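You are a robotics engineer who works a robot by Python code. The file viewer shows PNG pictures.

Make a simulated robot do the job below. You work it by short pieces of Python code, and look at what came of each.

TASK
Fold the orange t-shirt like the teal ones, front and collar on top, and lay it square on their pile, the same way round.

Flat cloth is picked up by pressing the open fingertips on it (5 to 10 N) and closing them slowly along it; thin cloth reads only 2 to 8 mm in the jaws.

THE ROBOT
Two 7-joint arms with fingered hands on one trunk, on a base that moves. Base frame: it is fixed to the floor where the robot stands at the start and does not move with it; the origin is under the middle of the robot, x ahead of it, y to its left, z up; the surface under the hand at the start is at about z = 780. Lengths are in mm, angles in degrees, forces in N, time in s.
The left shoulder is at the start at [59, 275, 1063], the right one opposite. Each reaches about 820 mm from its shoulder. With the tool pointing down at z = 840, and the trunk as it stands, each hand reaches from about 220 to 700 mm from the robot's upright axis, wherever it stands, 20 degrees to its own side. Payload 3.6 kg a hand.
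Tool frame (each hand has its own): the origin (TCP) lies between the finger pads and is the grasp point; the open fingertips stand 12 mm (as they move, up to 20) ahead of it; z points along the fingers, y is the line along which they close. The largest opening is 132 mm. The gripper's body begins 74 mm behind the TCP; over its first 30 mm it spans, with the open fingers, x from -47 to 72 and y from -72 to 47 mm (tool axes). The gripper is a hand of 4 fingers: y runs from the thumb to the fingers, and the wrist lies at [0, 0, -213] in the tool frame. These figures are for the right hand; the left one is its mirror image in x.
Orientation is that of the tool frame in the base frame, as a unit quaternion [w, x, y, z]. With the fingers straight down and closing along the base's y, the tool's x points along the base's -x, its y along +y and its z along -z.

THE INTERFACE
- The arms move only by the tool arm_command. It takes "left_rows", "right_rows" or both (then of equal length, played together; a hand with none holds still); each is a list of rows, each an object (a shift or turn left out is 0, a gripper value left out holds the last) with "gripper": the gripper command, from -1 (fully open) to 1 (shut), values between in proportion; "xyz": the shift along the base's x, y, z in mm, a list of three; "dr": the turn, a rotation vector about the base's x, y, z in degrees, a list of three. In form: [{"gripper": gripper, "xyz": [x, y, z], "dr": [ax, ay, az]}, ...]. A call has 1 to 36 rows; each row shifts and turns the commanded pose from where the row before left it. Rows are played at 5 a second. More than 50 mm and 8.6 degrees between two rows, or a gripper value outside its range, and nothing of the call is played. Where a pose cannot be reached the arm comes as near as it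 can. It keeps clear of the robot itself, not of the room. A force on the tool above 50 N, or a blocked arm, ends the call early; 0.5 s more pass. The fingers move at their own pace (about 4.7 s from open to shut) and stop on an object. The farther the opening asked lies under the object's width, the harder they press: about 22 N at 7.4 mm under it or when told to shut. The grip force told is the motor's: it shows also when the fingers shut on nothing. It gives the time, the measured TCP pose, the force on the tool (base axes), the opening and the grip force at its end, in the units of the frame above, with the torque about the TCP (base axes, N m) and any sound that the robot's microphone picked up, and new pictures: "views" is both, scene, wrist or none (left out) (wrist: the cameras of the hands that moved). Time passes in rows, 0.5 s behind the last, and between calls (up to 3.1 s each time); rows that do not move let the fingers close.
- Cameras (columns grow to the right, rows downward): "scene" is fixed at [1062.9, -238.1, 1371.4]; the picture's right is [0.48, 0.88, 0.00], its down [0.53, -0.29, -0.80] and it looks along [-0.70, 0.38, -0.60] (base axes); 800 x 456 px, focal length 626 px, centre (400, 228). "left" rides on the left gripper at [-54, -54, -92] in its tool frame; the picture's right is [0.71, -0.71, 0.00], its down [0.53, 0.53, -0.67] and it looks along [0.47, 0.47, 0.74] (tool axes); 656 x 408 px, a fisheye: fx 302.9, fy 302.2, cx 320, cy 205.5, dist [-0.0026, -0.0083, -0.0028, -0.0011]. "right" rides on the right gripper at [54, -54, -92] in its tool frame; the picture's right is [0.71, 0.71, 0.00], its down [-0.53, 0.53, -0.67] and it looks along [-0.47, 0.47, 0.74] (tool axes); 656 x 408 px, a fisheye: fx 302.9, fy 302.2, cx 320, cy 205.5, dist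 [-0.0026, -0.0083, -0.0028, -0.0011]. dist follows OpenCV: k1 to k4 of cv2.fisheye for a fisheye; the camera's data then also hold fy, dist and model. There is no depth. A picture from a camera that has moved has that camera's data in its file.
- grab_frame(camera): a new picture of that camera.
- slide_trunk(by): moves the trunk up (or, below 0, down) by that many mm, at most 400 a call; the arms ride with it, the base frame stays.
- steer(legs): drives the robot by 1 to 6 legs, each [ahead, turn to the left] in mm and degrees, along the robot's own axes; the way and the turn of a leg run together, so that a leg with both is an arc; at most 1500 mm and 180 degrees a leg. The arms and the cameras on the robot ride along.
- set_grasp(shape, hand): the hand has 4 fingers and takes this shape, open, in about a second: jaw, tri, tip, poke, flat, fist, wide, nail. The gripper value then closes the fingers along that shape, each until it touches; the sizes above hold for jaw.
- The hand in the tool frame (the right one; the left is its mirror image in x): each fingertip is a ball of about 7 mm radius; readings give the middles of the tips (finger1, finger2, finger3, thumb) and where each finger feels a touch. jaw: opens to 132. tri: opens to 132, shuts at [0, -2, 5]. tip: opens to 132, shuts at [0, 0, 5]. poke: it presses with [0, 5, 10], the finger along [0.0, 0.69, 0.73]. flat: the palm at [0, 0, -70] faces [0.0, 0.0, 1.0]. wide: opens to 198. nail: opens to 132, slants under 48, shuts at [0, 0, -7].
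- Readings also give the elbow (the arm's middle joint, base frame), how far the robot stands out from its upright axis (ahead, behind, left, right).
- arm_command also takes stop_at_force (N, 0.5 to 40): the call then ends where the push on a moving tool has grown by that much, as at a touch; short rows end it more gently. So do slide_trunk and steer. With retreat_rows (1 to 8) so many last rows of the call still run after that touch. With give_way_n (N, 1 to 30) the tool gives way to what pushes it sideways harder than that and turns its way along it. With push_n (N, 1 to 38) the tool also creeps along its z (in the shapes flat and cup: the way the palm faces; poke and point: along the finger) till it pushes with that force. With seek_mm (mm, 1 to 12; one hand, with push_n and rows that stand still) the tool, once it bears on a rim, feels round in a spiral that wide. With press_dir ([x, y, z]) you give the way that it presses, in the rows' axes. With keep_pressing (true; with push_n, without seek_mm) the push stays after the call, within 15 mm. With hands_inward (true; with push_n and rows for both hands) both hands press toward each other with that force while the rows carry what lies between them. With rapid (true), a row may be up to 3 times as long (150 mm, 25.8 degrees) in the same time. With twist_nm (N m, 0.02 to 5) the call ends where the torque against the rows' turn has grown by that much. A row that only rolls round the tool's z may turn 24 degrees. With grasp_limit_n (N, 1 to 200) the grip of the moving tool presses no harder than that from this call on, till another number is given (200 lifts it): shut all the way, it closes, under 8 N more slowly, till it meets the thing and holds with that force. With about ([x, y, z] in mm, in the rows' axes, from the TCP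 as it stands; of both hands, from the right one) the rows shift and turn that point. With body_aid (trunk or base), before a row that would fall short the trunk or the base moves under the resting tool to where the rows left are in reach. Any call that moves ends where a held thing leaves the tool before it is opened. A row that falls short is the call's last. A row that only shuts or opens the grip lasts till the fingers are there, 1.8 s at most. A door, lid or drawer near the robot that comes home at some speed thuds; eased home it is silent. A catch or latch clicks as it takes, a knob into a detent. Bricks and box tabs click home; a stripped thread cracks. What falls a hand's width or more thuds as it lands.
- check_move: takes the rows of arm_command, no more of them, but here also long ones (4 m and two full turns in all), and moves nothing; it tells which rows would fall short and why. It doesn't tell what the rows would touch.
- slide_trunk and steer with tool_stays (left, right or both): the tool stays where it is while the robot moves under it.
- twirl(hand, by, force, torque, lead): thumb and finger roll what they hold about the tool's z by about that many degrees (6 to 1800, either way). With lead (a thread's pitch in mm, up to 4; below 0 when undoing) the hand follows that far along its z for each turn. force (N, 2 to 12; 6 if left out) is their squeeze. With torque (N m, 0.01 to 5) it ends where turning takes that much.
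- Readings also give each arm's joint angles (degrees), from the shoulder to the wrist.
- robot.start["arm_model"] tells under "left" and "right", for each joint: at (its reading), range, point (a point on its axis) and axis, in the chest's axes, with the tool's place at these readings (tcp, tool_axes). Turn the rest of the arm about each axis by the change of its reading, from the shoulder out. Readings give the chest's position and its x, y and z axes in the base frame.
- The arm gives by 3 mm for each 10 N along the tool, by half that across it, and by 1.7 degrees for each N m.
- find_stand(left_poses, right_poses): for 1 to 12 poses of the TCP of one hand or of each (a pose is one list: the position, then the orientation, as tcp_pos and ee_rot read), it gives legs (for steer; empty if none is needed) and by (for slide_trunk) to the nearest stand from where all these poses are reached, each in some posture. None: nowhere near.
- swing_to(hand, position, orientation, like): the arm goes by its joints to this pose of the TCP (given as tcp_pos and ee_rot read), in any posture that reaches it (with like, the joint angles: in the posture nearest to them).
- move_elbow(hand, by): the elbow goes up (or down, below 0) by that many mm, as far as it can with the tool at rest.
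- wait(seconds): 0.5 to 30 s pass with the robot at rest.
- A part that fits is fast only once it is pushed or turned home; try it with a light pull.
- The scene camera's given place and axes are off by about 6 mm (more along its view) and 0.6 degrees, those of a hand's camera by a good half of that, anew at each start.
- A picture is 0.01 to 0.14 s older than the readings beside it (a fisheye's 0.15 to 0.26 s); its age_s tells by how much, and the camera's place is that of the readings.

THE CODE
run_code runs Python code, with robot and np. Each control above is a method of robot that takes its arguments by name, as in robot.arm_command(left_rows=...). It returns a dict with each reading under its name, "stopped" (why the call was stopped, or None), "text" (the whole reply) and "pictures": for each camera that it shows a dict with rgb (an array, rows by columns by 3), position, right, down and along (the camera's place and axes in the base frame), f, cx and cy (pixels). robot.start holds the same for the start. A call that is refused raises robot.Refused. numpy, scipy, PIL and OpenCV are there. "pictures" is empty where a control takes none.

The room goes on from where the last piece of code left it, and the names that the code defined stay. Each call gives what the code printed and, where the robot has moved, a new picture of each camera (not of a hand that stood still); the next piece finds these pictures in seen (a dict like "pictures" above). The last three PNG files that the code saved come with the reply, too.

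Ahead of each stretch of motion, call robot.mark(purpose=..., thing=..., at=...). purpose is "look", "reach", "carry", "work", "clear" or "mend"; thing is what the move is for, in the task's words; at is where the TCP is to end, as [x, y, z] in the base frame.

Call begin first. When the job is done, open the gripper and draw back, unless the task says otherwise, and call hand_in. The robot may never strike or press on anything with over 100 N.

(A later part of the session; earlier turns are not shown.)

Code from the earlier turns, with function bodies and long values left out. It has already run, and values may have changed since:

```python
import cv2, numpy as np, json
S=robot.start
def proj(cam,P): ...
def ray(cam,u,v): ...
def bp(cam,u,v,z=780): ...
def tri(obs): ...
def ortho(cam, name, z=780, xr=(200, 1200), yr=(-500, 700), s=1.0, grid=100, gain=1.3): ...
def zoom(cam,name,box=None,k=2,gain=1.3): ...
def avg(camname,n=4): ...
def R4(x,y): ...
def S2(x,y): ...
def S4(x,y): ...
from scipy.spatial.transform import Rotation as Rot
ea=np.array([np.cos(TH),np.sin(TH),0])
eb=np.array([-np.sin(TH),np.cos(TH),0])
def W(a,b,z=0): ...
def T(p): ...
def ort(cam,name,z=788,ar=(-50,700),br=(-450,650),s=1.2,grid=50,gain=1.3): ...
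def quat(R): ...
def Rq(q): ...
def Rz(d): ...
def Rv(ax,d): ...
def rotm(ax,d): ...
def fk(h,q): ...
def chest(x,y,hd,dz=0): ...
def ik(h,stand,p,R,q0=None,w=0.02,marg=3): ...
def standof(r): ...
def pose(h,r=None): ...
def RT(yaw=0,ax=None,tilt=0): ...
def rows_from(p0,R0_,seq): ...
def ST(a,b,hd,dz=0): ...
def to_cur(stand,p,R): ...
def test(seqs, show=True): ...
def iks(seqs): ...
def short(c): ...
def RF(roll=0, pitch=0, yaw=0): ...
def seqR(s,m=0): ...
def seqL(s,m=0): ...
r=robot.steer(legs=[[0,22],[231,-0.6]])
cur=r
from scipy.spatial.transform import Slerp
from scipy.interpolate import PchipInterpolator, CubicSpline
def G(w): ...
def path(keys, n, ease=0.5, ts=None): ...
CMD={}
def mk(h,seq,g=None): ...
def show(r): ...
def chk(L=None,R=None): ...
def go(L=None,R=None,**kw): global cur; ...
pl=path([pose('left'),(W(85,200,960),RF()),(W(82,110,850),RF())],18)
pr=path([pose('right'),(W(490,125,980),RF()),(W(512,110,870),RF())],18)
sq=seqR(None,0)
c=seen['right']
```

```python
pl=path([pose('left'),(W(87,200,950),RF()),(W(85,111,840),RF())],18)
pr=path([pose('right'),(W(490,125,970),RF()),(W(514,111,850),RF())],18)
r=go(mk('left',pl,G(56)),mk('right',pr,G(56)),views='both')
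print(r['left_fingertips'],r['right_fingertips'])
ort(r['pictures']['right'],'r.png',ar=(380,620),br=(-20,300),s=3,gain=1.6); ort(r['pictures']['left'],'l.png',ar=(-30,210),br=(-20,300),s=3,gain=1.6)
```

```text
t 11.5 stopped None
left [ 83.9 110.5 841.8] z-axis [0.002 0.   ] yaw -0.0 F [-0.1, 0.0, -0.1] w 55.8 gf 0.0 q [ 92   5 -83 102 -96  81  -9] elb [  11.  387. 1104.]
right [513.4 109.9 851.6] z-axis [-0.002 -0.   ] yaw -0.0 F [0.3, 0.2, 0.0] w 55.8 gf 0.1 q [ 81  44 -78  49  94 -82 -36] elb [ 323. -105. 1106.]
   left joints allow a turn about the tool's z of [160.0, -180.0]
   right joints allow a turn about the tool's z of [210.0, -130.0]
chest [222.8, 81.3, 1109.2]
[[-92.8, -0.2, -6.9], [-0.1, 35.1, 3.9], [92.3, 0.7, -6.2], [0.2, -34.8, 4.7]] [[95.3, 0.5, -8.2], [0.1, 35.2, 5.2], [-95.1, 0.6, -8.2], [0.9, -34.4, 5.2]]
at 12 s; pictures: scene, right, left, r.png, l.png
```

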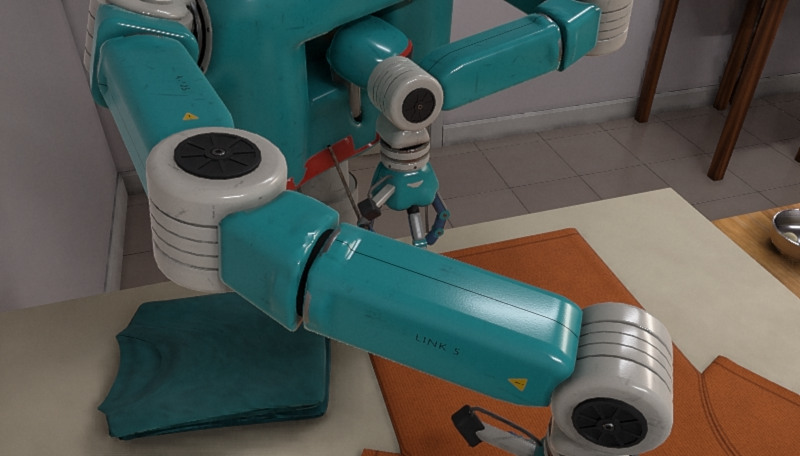

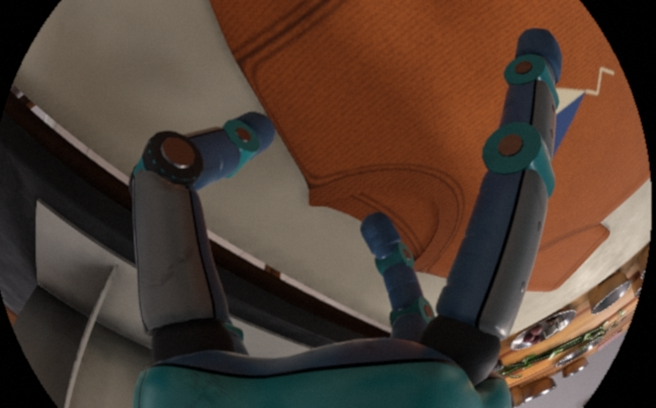

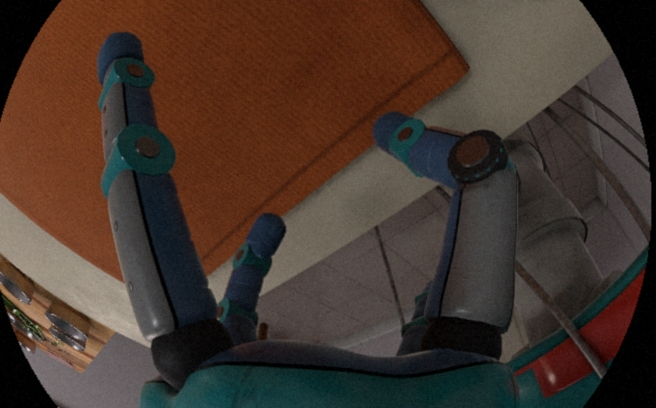

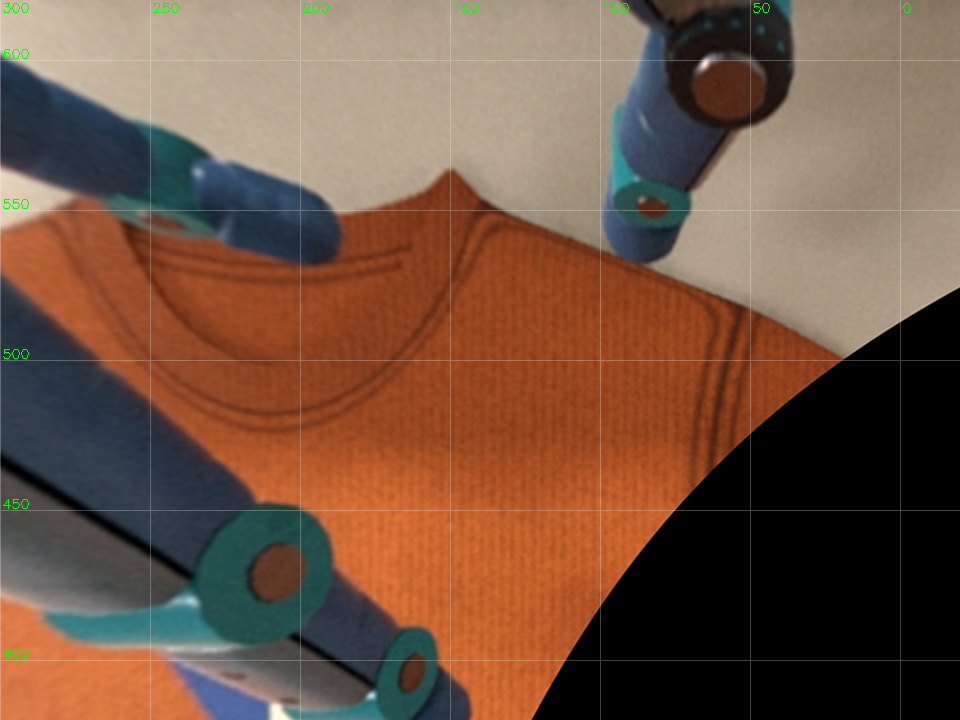

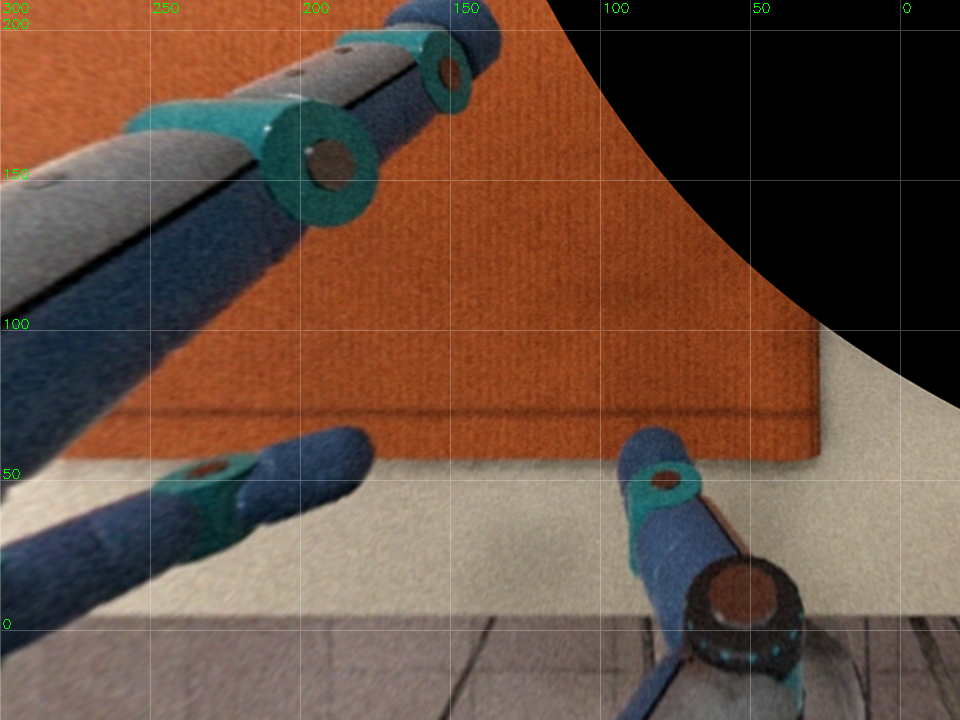

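```python
pl=path([pose('left'),(W(80,114,804),RF())],5); pr=path([pose('right'),(W(511,112,804),RF())],5)
r=go(mk('left',pl),mk('right',pr))
still=[{'xyz':[0,0,0]}]
r=go(still*6,still*6,push_n=7,views='wrist'); print(r['text'])
```

```text
t 13.0 stopped None
left [ 80.6 114.2 803.7] z-axis [0.002 0.   ] yaw -0.0 F [-0.1, -0.1, -0.3] w 55.8 gf 0.1 q [  89    4  -88  101 -100   78   -9] elb [   9.  387. 1082.]
right [511.3 112.5 803.9] z-axis [-0.002 -0.   ] yaw 0.1 F [-0.4, -0.1, 0.1] w 55.8 gf 0.0 q [ 78  40 -80  45  94 -77 -37] elb [ 318.  -94. 1082.]
   left joints allow a turn about the tool's z of [160.0, -200.0]
   right joints allow a turn about the tool's z of [210.0, -130.0]
chest [222.9, 81.3, 1108.8]
t 14.6 stopped None
left [ 80.1 114.  794.2] z-axis [0.002 0.   ] yaw -0.0 F [-0.9, 0.8, 7.3] w 56.9 gf 0.0 q [  88    4  -89  100 -101   77   -9] elb [   8.  386. 1077.]
right [511.  113.4 798.4] z-axis [0.002 0.004] yaw 0.1 F [0.3, -0.2, 7.9] w 56.2 gf 0.1 q [ 77  40 -80  44  94 -76 -38] elb [ 317.  -92. 1078.]
   left_mean force [-0.38, 0.46, 2.74]
   right_mean force [-0.14, 0.04, 4.2]
   left joints allow a turn about the tool's z of [160.0, -200.0]
   right joints allow a turn about the tool's z of [210.0, -130.0]
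chest [221.7, 81.2, 1108.9]
t: 14.6
left_tcp_pos: [481.7, 95.2, 794.2]
left_ee_rot: [0.001, 0.103, 0.995, 0.0]
left_force: [-0.9, 0.8, 7.3]
left_mean force: [-0.38, 0.46, 2.74]
left_moment: [0.1, -0.04, 0.01]
left_gripper_width: 56.9
left_grip_force: 0.0
left_shape: tip
left_fingertips: [[-92.2, -0.2, -5.9], [-0.1, 35.1, 3.9], [92.3, 0.7, -6.2], [0.2, -34.8, 4.7]]
left_joint angles: [88.3, 4.0, -88.6, 100.1, -100.7, 77.3, -8.8]
left_elbow: [467.0, 375.9, 1077.0]
right_tcp_pos: [903.4, 6.5, 798.4]
right_ee_rot: [0.001, 0.102, 0.995, 0.002]
right_force: [0.3, -0.2, 7.9]
right_mean force: [-0.14, 0.04, 4.2]
right_moment: [0.0, -0.02, 0.0]
right_gripper_width: 56.2
right_grip_force: 0.1
right_shape: tip
right_fingertips: [[95.3, 0.5, -8.2], [0.2, 33.9, 4.9], [-95.1, 0.6, -8.2], [0.9, -34.4, 5.2]]
right_joint angles: [76.9, 39.6, -79.9, 44.2, 93.5, -76.3, -37.6]
right_elbow: [671.1, -155.0, 1078.0]
left joints allow a turn about the tool's z of: [160.0, -200.0]
right joints allow a turn about the tool's z of: [210.0, -130.0]
trunk travel left (down, up): [-386.0, 289.0]
robot x, y, heading: [211.7, 80.0, 21.5]
stands out: [700.0, 260.0, 350.0, 450.0]
chest position: [221.7, 81.2, 1108.9]
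chest axes: [[0.9294, 0.3664, -0.044], [-0.3668, 0.9303, -0.0004], [0.0408, 0.0165, 0.999]]
at 15 s; pictures: scene, right, left
```

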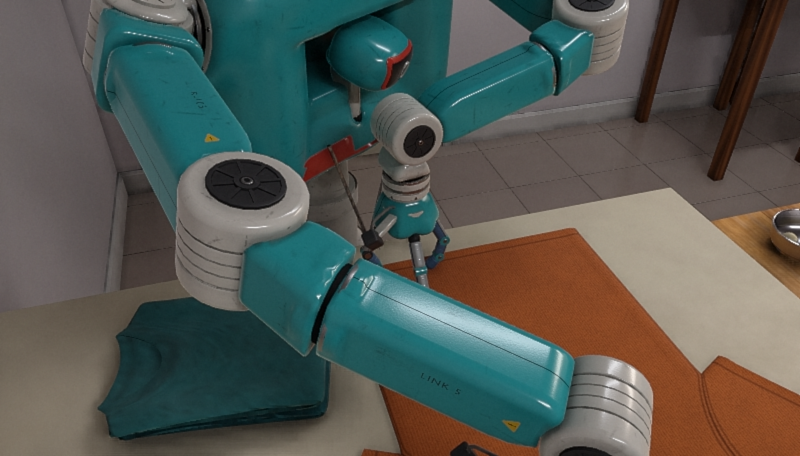

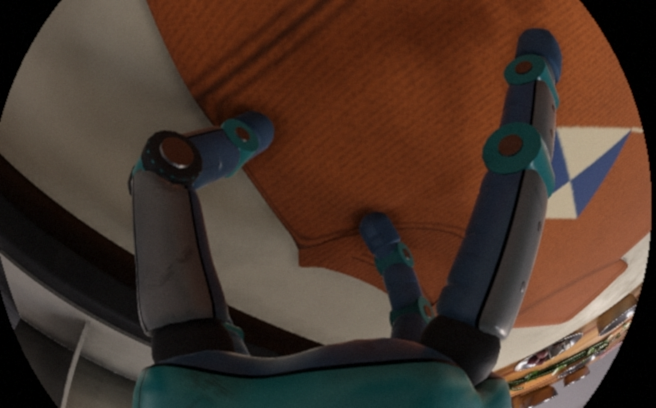

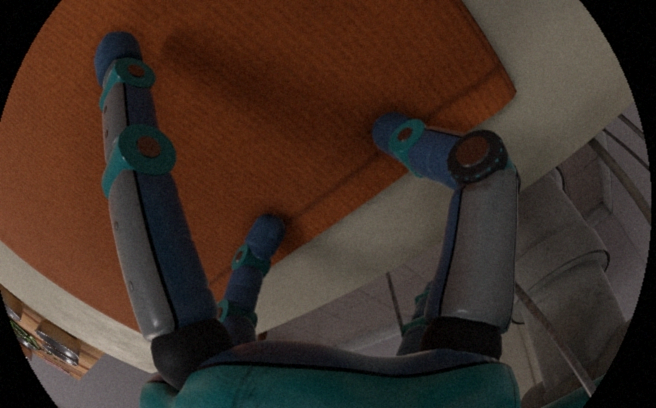

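```python
rows=[{'gripper':G(w)} for w in [51,46,41,36,31,26,21,16]]+[{'gripper':1.0},{'gripper':1.0},{'gripper':1.0}]
r=go(rows,rows,push_n=7,views='wrist'); print(r['left_fingertips'],r['right_fingertips'])
zoom(r['pictures']['right'],'r.png',(160,40,500,300),3,1.8); zoom(r['pictures']['left'],'l.png',(160,40,500,300),3,2.0)
```

```text
t 20.9 stopped None
left [ 80.4 112.5 791.5] z-axis [ 0.    -0.004] yaw -0.0 F [0.8, -0.5, 7.4] w 12.5 gf 21.9 q [  88    4  -89  100 -101   77   -9] elb [   8.  385. 1075.]
right [511.1 112.7 795.4] z-axis [0.004 0.   ] yaw -0.0 F [0.0, -0.8, 6.2] w 13.3 gf 22.2 q [ 77  39 -80  44  93 -76 -38] elb [ 317.  -92. 1076.]
   left_mean force [0.21, -0.35, 7.72]
   right_mean force [-0.02, -0.34, 7.24]
   left joints allow a turn about the tool's z of [160.0, -200.0]
   right joints allow a turn about the tool's z of [210.0, -130.0]
chest [221.9, 81.0, 1108.8]
[[-76.9, -0.5, 2.7], [0.4, 5.7, 0.4], [81.7, -0.2, 1.8], [-0.2, -7.3, 2.4]] [[78.2, -0.1, 2.8], [0.8, 6.1, 2.1], [-75.7, 0.4, 4.0], [-0.4, -8.2, 1.4]]
at 21 s; pictures: scene, right, left, r.png, l.png
```

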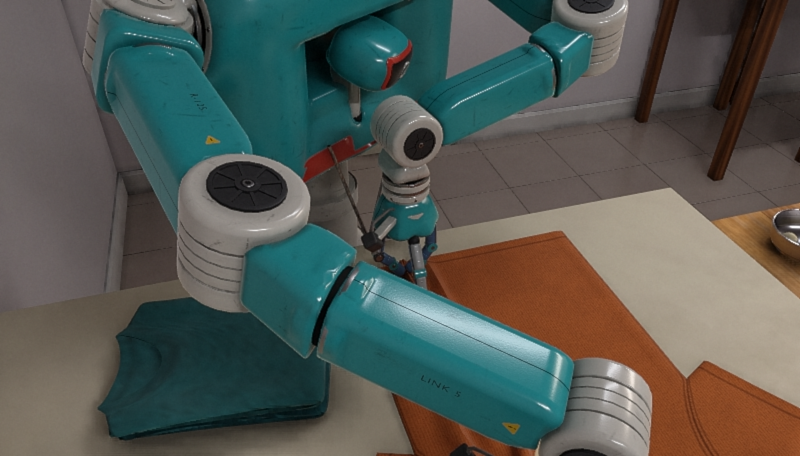

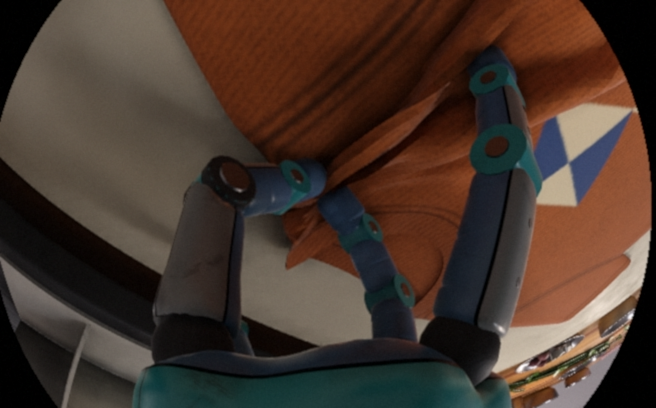

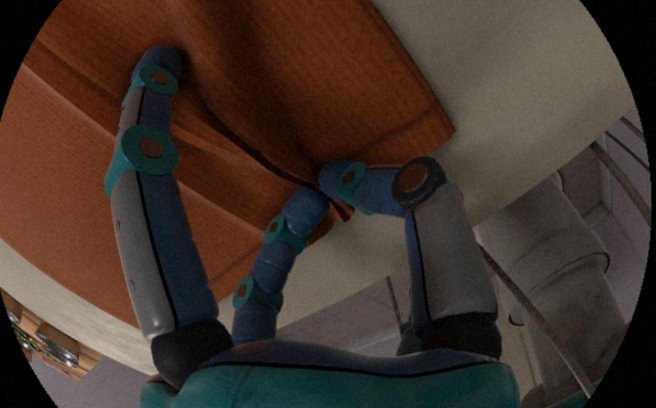

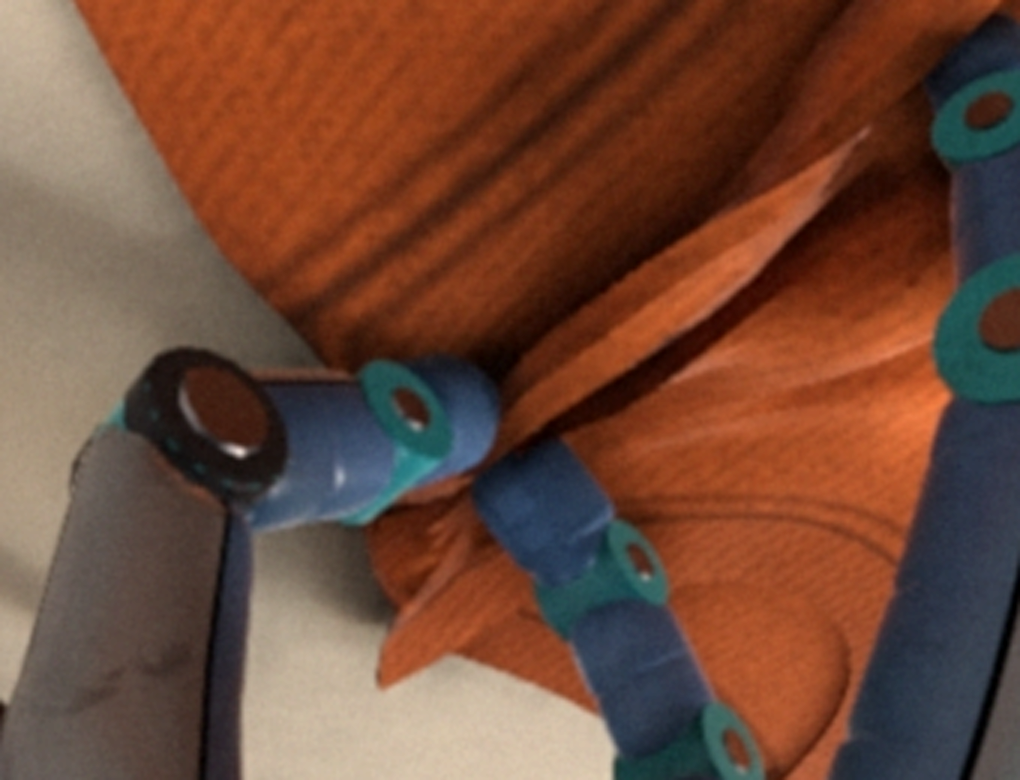

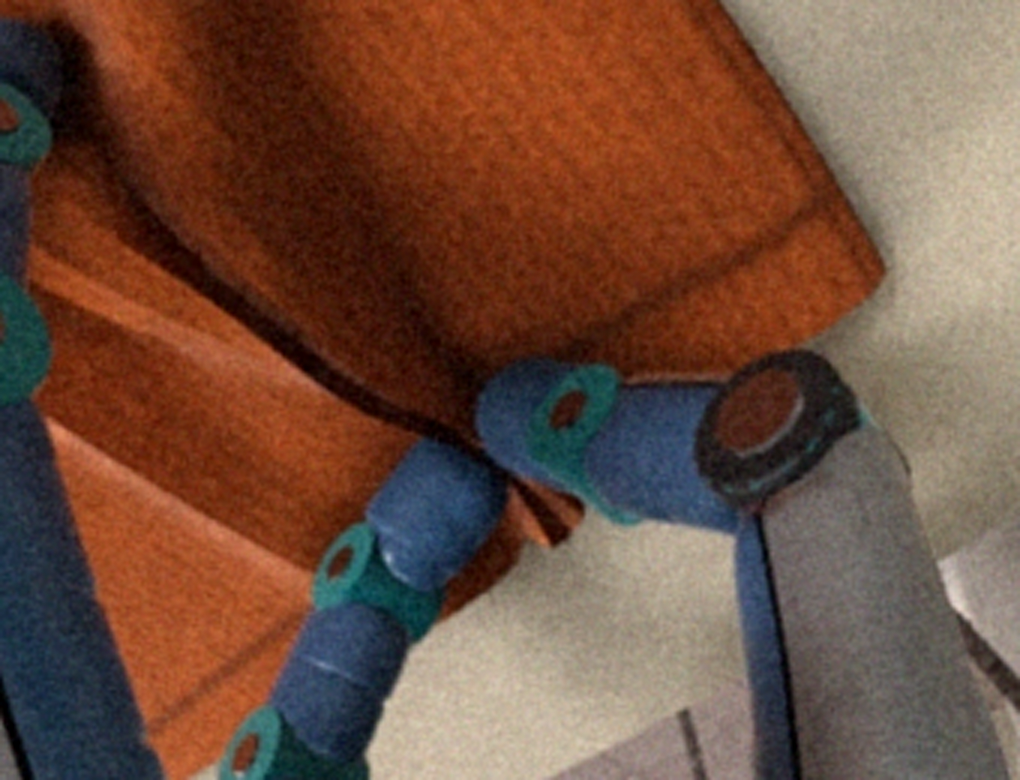

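```python
robot.mark(purpose='work',thing='orange t-shirt, fold right side under',at=list(W(512,275,970)))
pl=path([pose('left'),(W(80,117,820),RF()),(W(79,190,890),RF(4)),(W(79,275,968),RF(8))],22,ease=0.8)
pr=path([pose('right'),(W(511,117,823),RF()),(W(512,190,893),RF(14)),(W(512,275,971),RF(27))],22,ease=0.8)
L,R_=mk('left',pl),mk('right',pr)
if chk(L,R_):
    r=go(L,R_,views='both'); print(r['left_fingertips'],r['right_fingertips'])
```

```text
every row is in reach
t 25.9 stopped None
left [ 78.9 276.4 964.7] z-axis [-0.002  0.14 ] yaw -0.2 F [-0.6, -0.1, -0.9] w 12.1 gf 21.7 q [100  34 -75 115 -82  93 -22] elb [ -57.  501. 1194.]
right [511.7 275.2 967. ] z-axis [0.002 0.45 ] yaw 0.2 F [-0.2, 0.5, -0.4] w 12.5 gf 22.2 q [ 92  25 -63  18 100 -76 -48] elb [ 282.    2. 1141.]
   left joints allow a turn about the tool's z of [150.0, -250.0]
   right joints allow a turn about the tool's z of [220.0, -120.0]
chest [223.1, 81.6, 1108.9]
[[-76.6, 0.5, 4.0], [0.4, 6.3, 3.1], [75.3, 0.1, 3.7], [-0.2, -7.3, 2.4]] [[75.7, 0.3, 3.9], [0.8, 6.1, 2.1], [-75.7, 0.4, 4.0], [-0.4, -8.2, 1.4]]
at 26 s; pictures: scene, right, left
```

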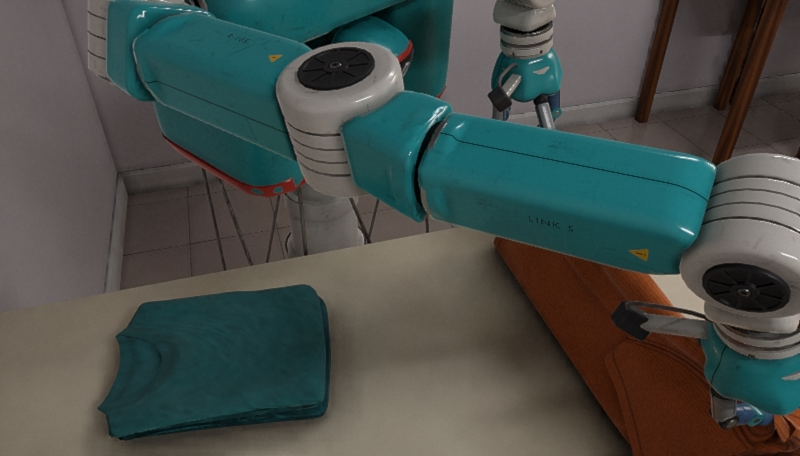

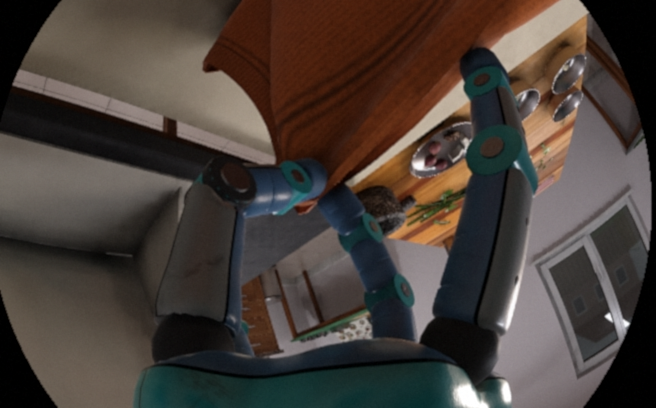

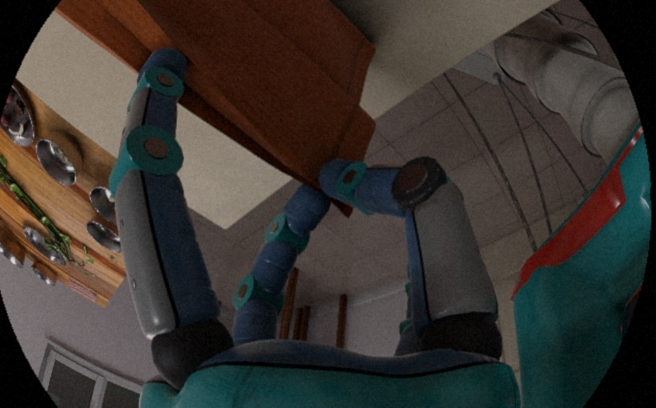

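```python
B={k:avg(k,3) for k in ['scene','right','left']}
zoom(B['scene'],'s.png',(460,200,800,456),4,2.2); zoom(B['right'],'r.png',(150,0,600,260),3,2.4); zoom(B['left'],'l.png',(40,0,480,260),3,2.8)
for k in B: print(k,T(B[k]['position']).round())
```

```text
scene [ 717.  -93. 1371.]
right [ 458.  185. 1025.]
left [ 133.  210. 1048.]
at 27 s; pictures: s.png, r.png, l.png
```

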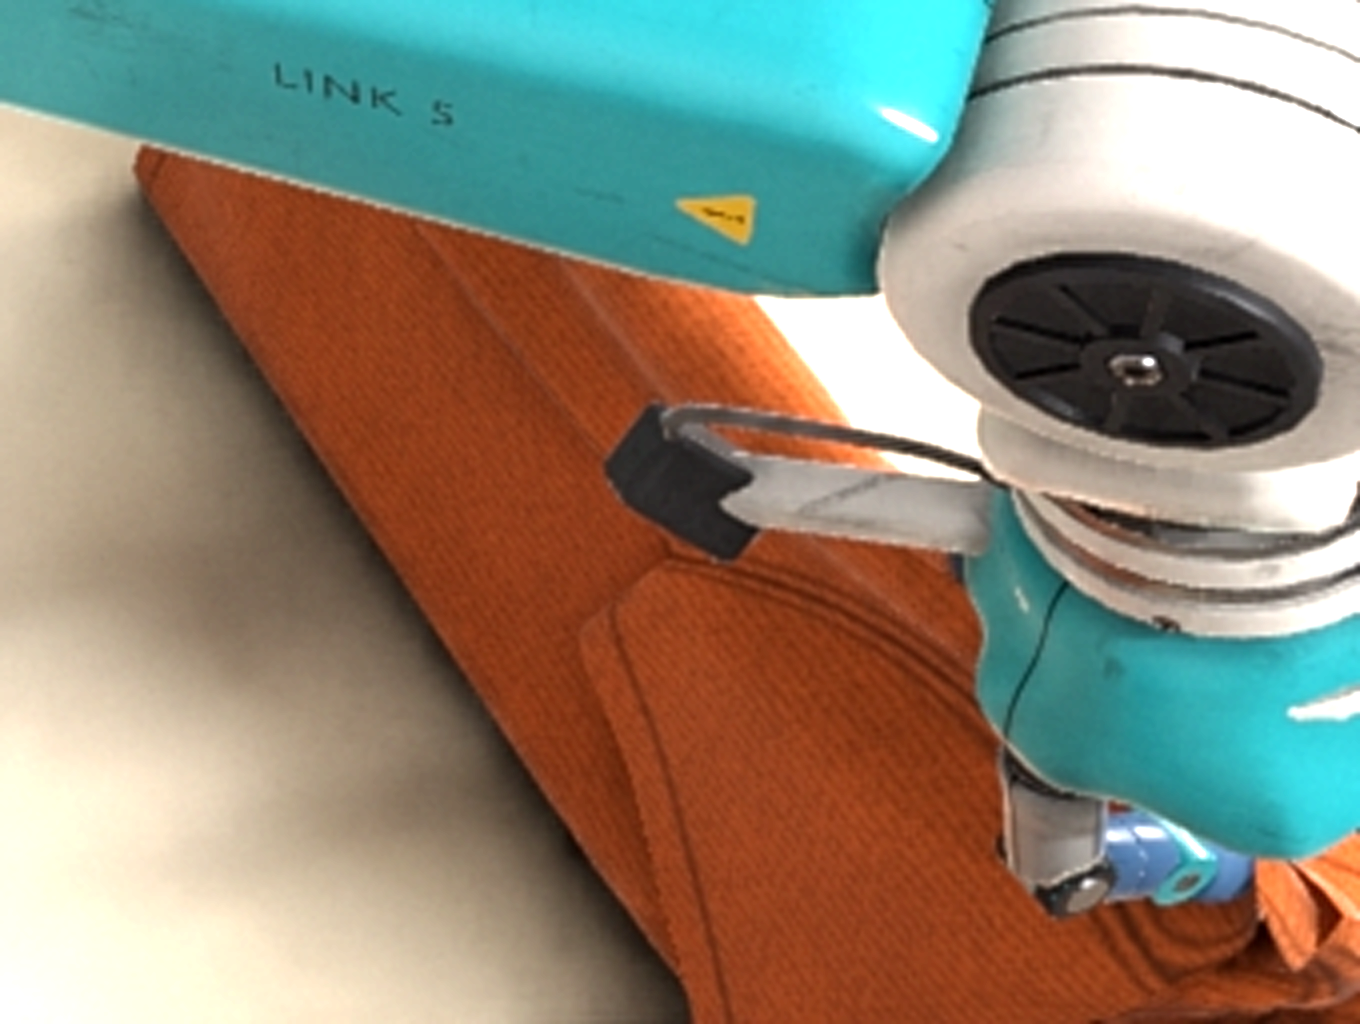

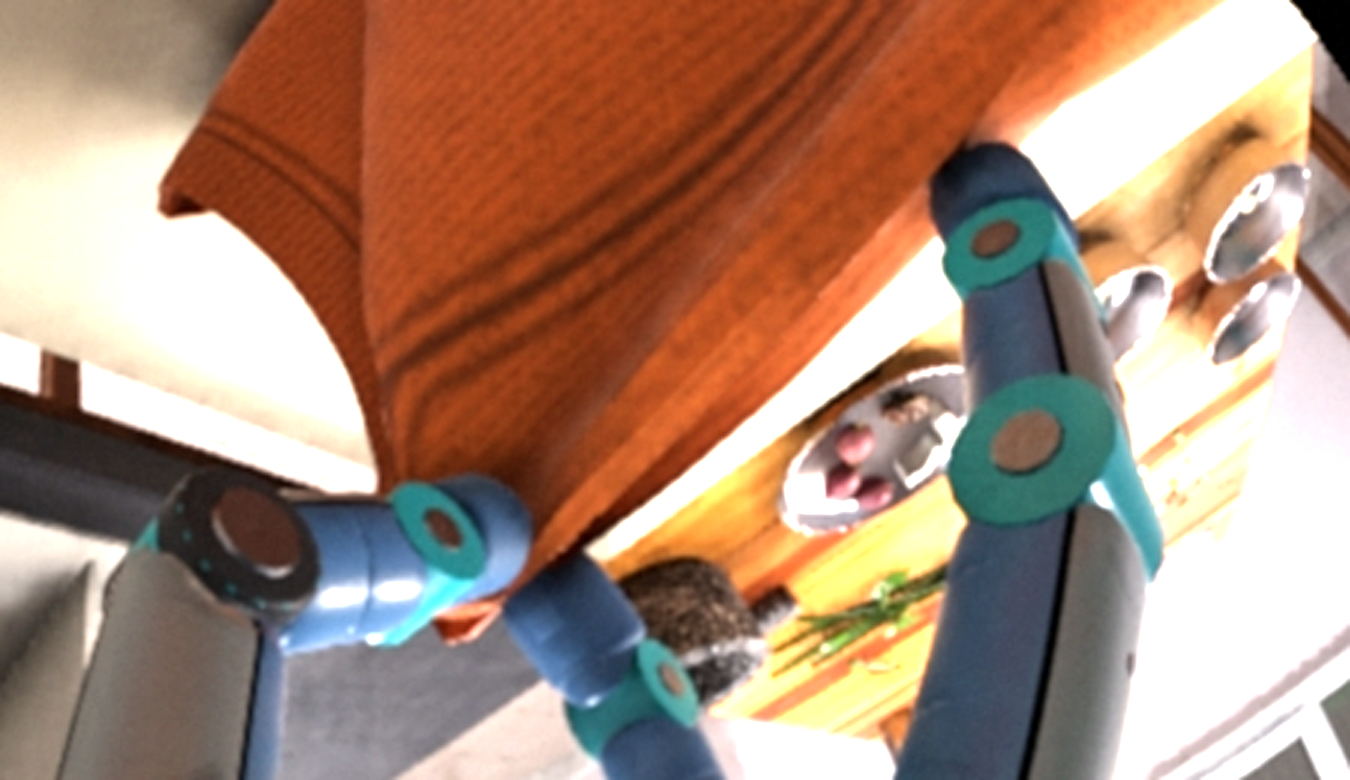

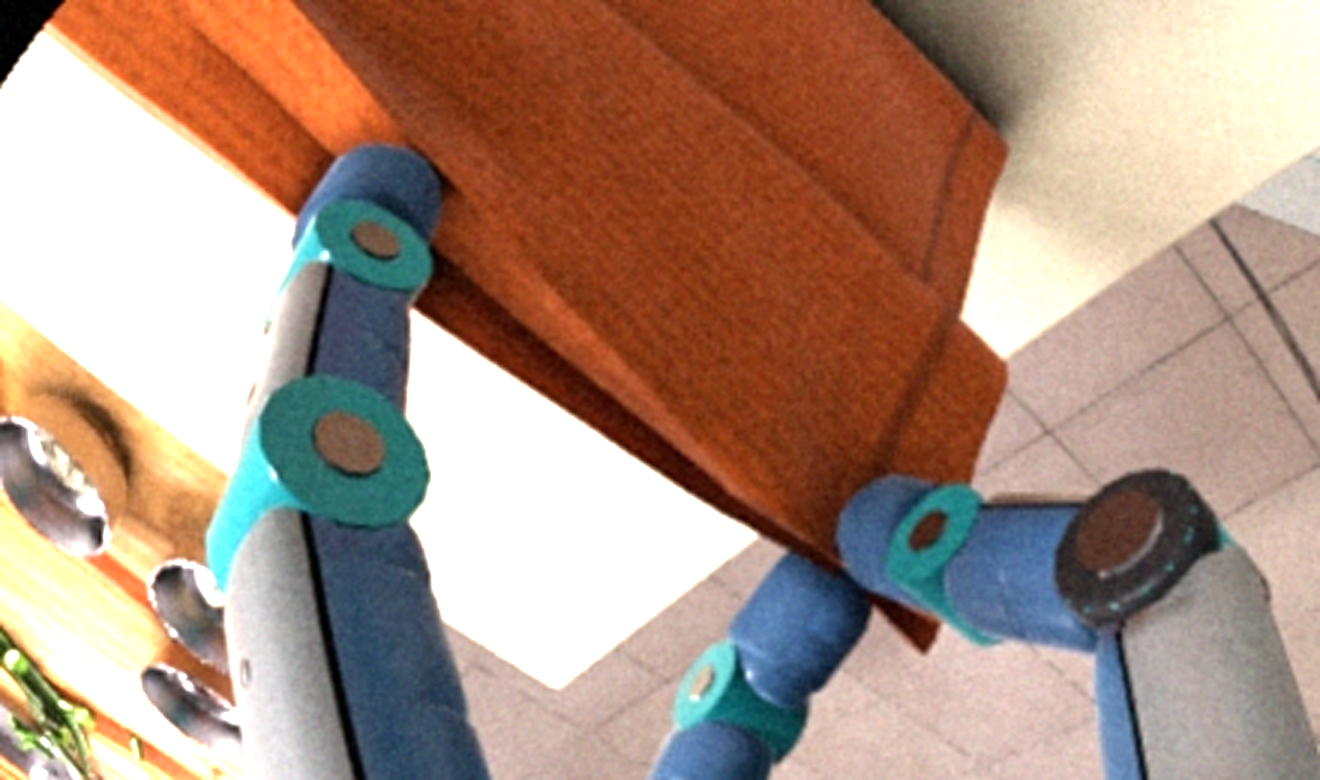

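```python
pl=path([pose('left'),(W(79,236,920),RF(7)),(W(79,152,842),RF(4)),(W(80,90,803),RF(0))],24,ease=0.6)
pr=path([pose('right'),(W(512,236,923),RF(24)),(W(512,152,846),RF(20)),(W(513,90,807),RF(16))],24,ease=0.6)
L,R_=mk('left',pl),mk('right',pr)
if chk(L,R_):
    r=go(L,R_,views='both')
```

```text
every row is in reach
t 32.1 stopped None
left [ 80.6  90.5 803.3] z-axis [0.004 0.002] yaw 0.1 F [0.0, 0.3, 0.0] w 12.1 gf 21.6 q [  90    0  -87   98 -100   79   -7] elb [  14.  364. 1079.]
right [512.7  89.3 807.2] z-axis [-0.     0.278] yaw -0.3 F [0.2, 0.8, -0.1] w 12.5 gf 22.1 q [ 68  54 -71  62  98 -65 -39] elb [ 324. -182. 1074.]
   left joints allow a turn about the tool's z of [160.0, -190.0]
   right joints allow a turn about the tool's z of [210.0, -130.0]
chest [222.9, 81.3, 1109.2]
at 32 s; pictures: scene, right, left
```

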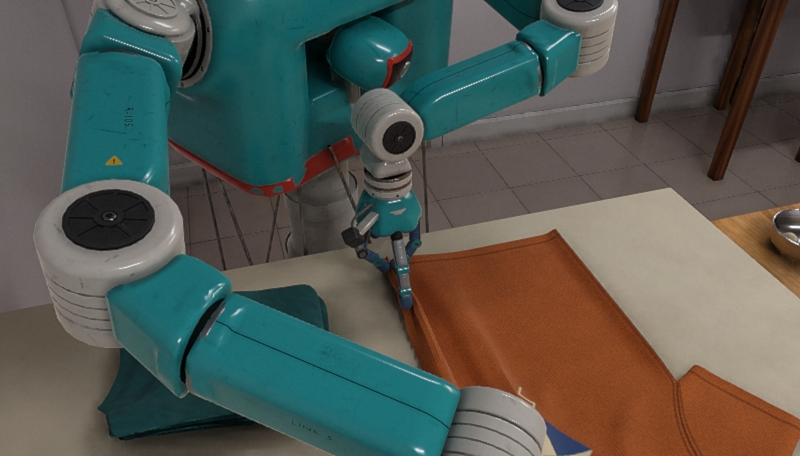

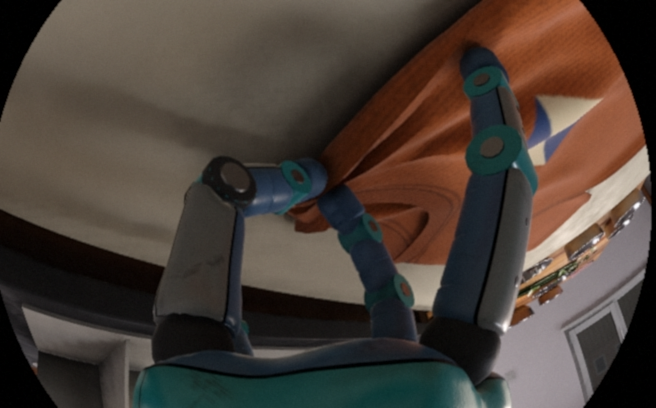

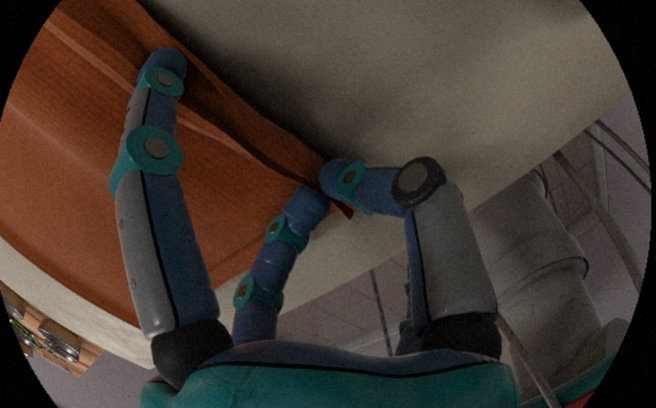

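```python
B={k:avg(k,3) for k in ['scene','right','left']}
ort(B['scene'],'a.png',z=792,ar=(0,500),br=(-50,500),s=2.2,gain=1.7); zoom(B['right'],'r.png',(240,0,656,300),3,2.2); zoom(B['left'],'l.png',(0,0,420,330),3,2.6)
```

```text
at 32 s; pictures: a.png, r.png, l.png
```

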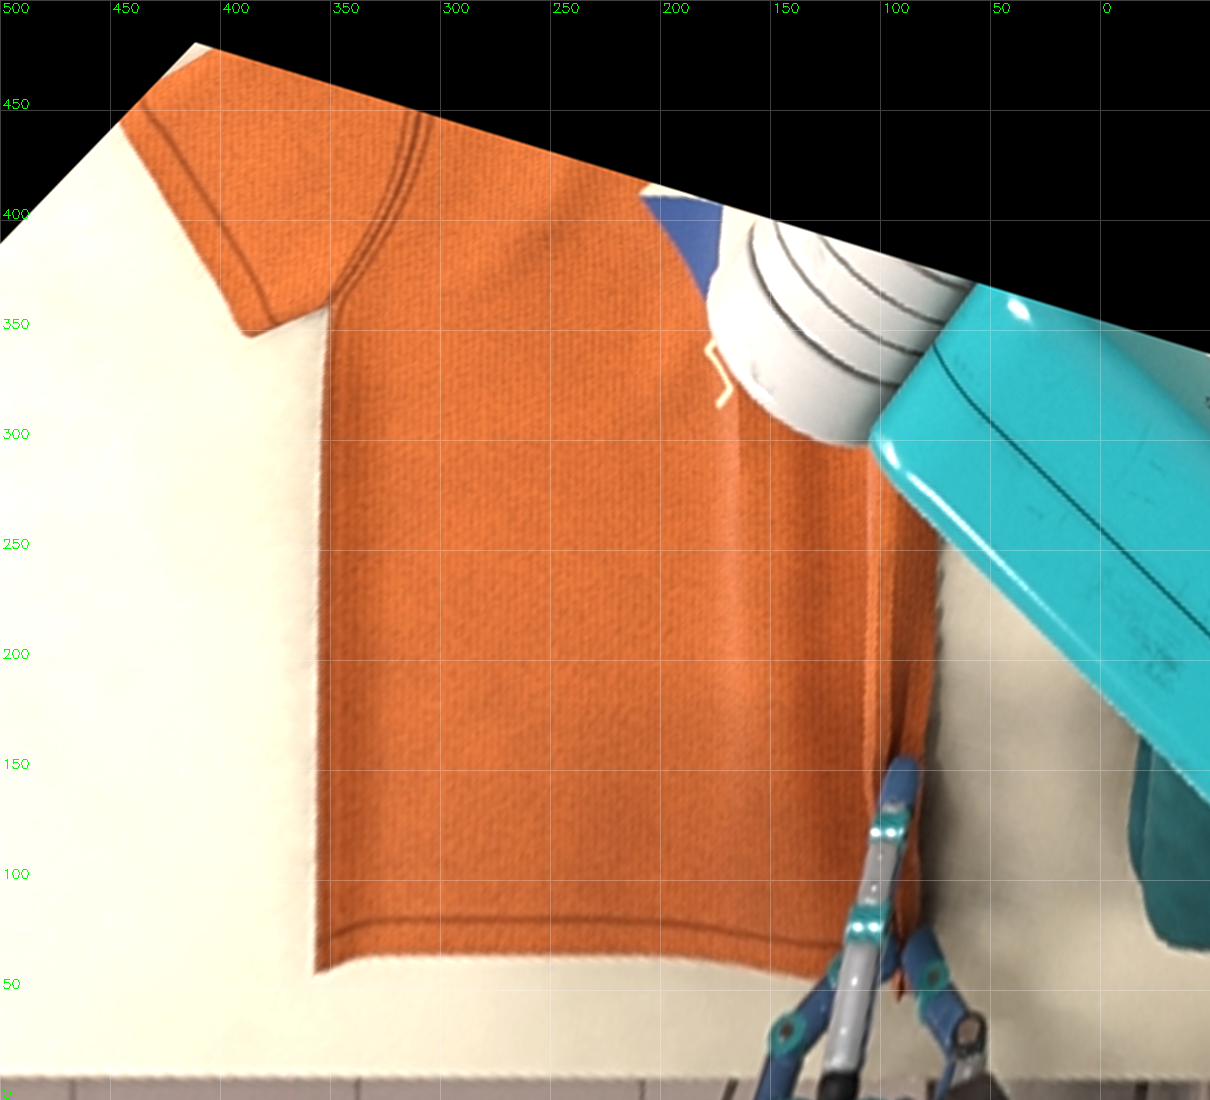

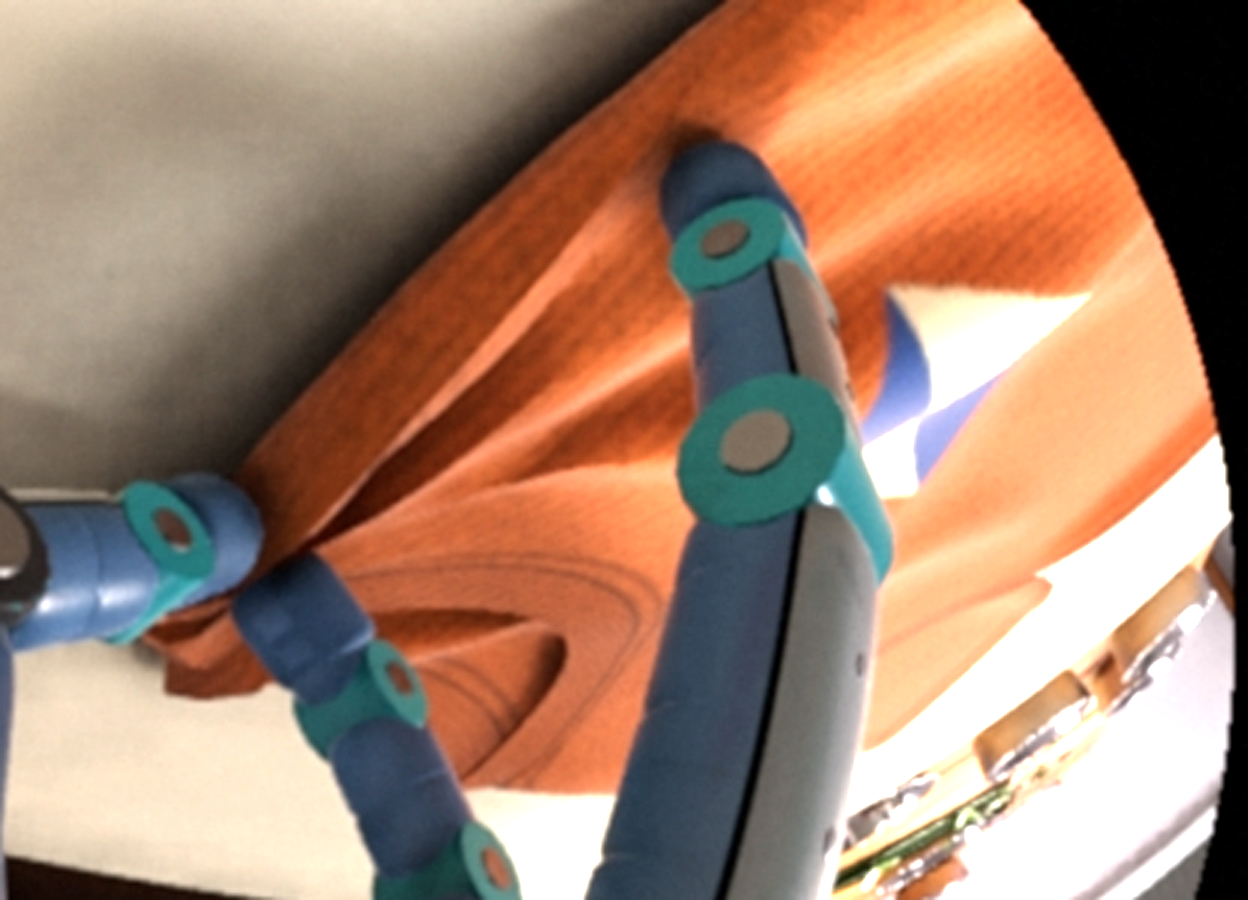

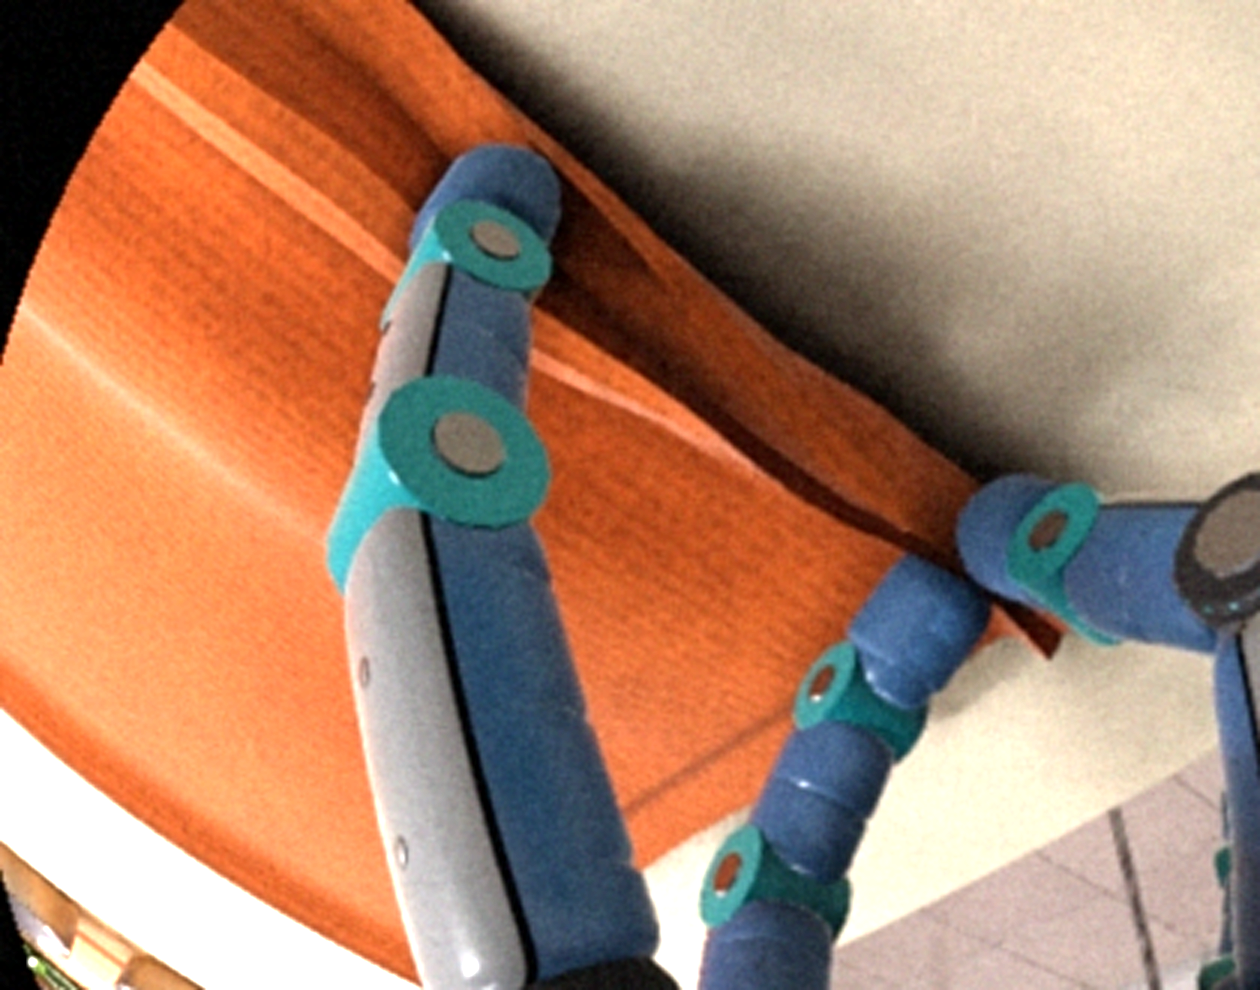

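```python
robot.mark(purpose='clear',thing='orange t-shirt, right fold',at=list(W(505,100,900)))
def hold(h,n): return [pose(h)]*n
pl=[(W(80,90-d,803+z),RF()) for d,z in [(0,0),(1,0),(2,1),(3,2),(4,4),(5,8),(5,15)]]
pr=[(W(513,89-d,807+z),RF(16)) for d,z in [(0,0),(1,0),(2,1),(3,2),(4,4),(5,8),(5,15)]]
pl+=path([pl[-1],(W(81,87,850),RF()),(W(88,115,900),RF())],7,ease=0.4)
pr+=path([pr[-1],(W(512,85,854),RF(12)),(W(512,90,904),RF(0))],7,ease=0.4)
g=[G(40)]*7+[G(50)]*7
L,R_=mk('left',pl,g),mk('right',pr,g)
if chk(L,R_):
    r=go(L,R_,views='both')
    B={k:avg(k,3) for k in ['scene','right','left']}
    ort(B['scene'],'a.png',z=792,ar=(0,500),br=(-50,500),s=2,gain=1.7);ort(B['right'],'r.png',z=792,ar=(250,620),br=(-50,500),s=2,gain=1.7);ort(B['left'],'l.png',z=792,ar=(0,400),br=(-50,500),s=2,gain=2)
```

```text
every row is in reach
t 36.0 stopped None
left [ 88.3 114.  899.5] z-axis [-0.005  0.006] yaw 0.1 F [-0.3, -0.4, -0.1] w 50.3 gf 0.1 q [ 97   8 -76 102 -90  87 -10] elb [  11.  391. 1133.]
right [512.4  90.5 903.1] z-axis [-0.003  0.006] yaw 0.2 F [-0.1, -0.1, -0.4] w 50.3 gf 0.1 q [ 84  50 -77  56  96 -86 -34] elb [ 327. -133. 1134.]
   left joints allow a turn about the tool's z of [160.0, -180.0]
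   right joints allow a turn about the tool's z of [210.0, -130.0]
chest [223.1, 81.3, 1107.7]
at 36 s; pictures: scene, right, left, a.png, r.png, l.png
```

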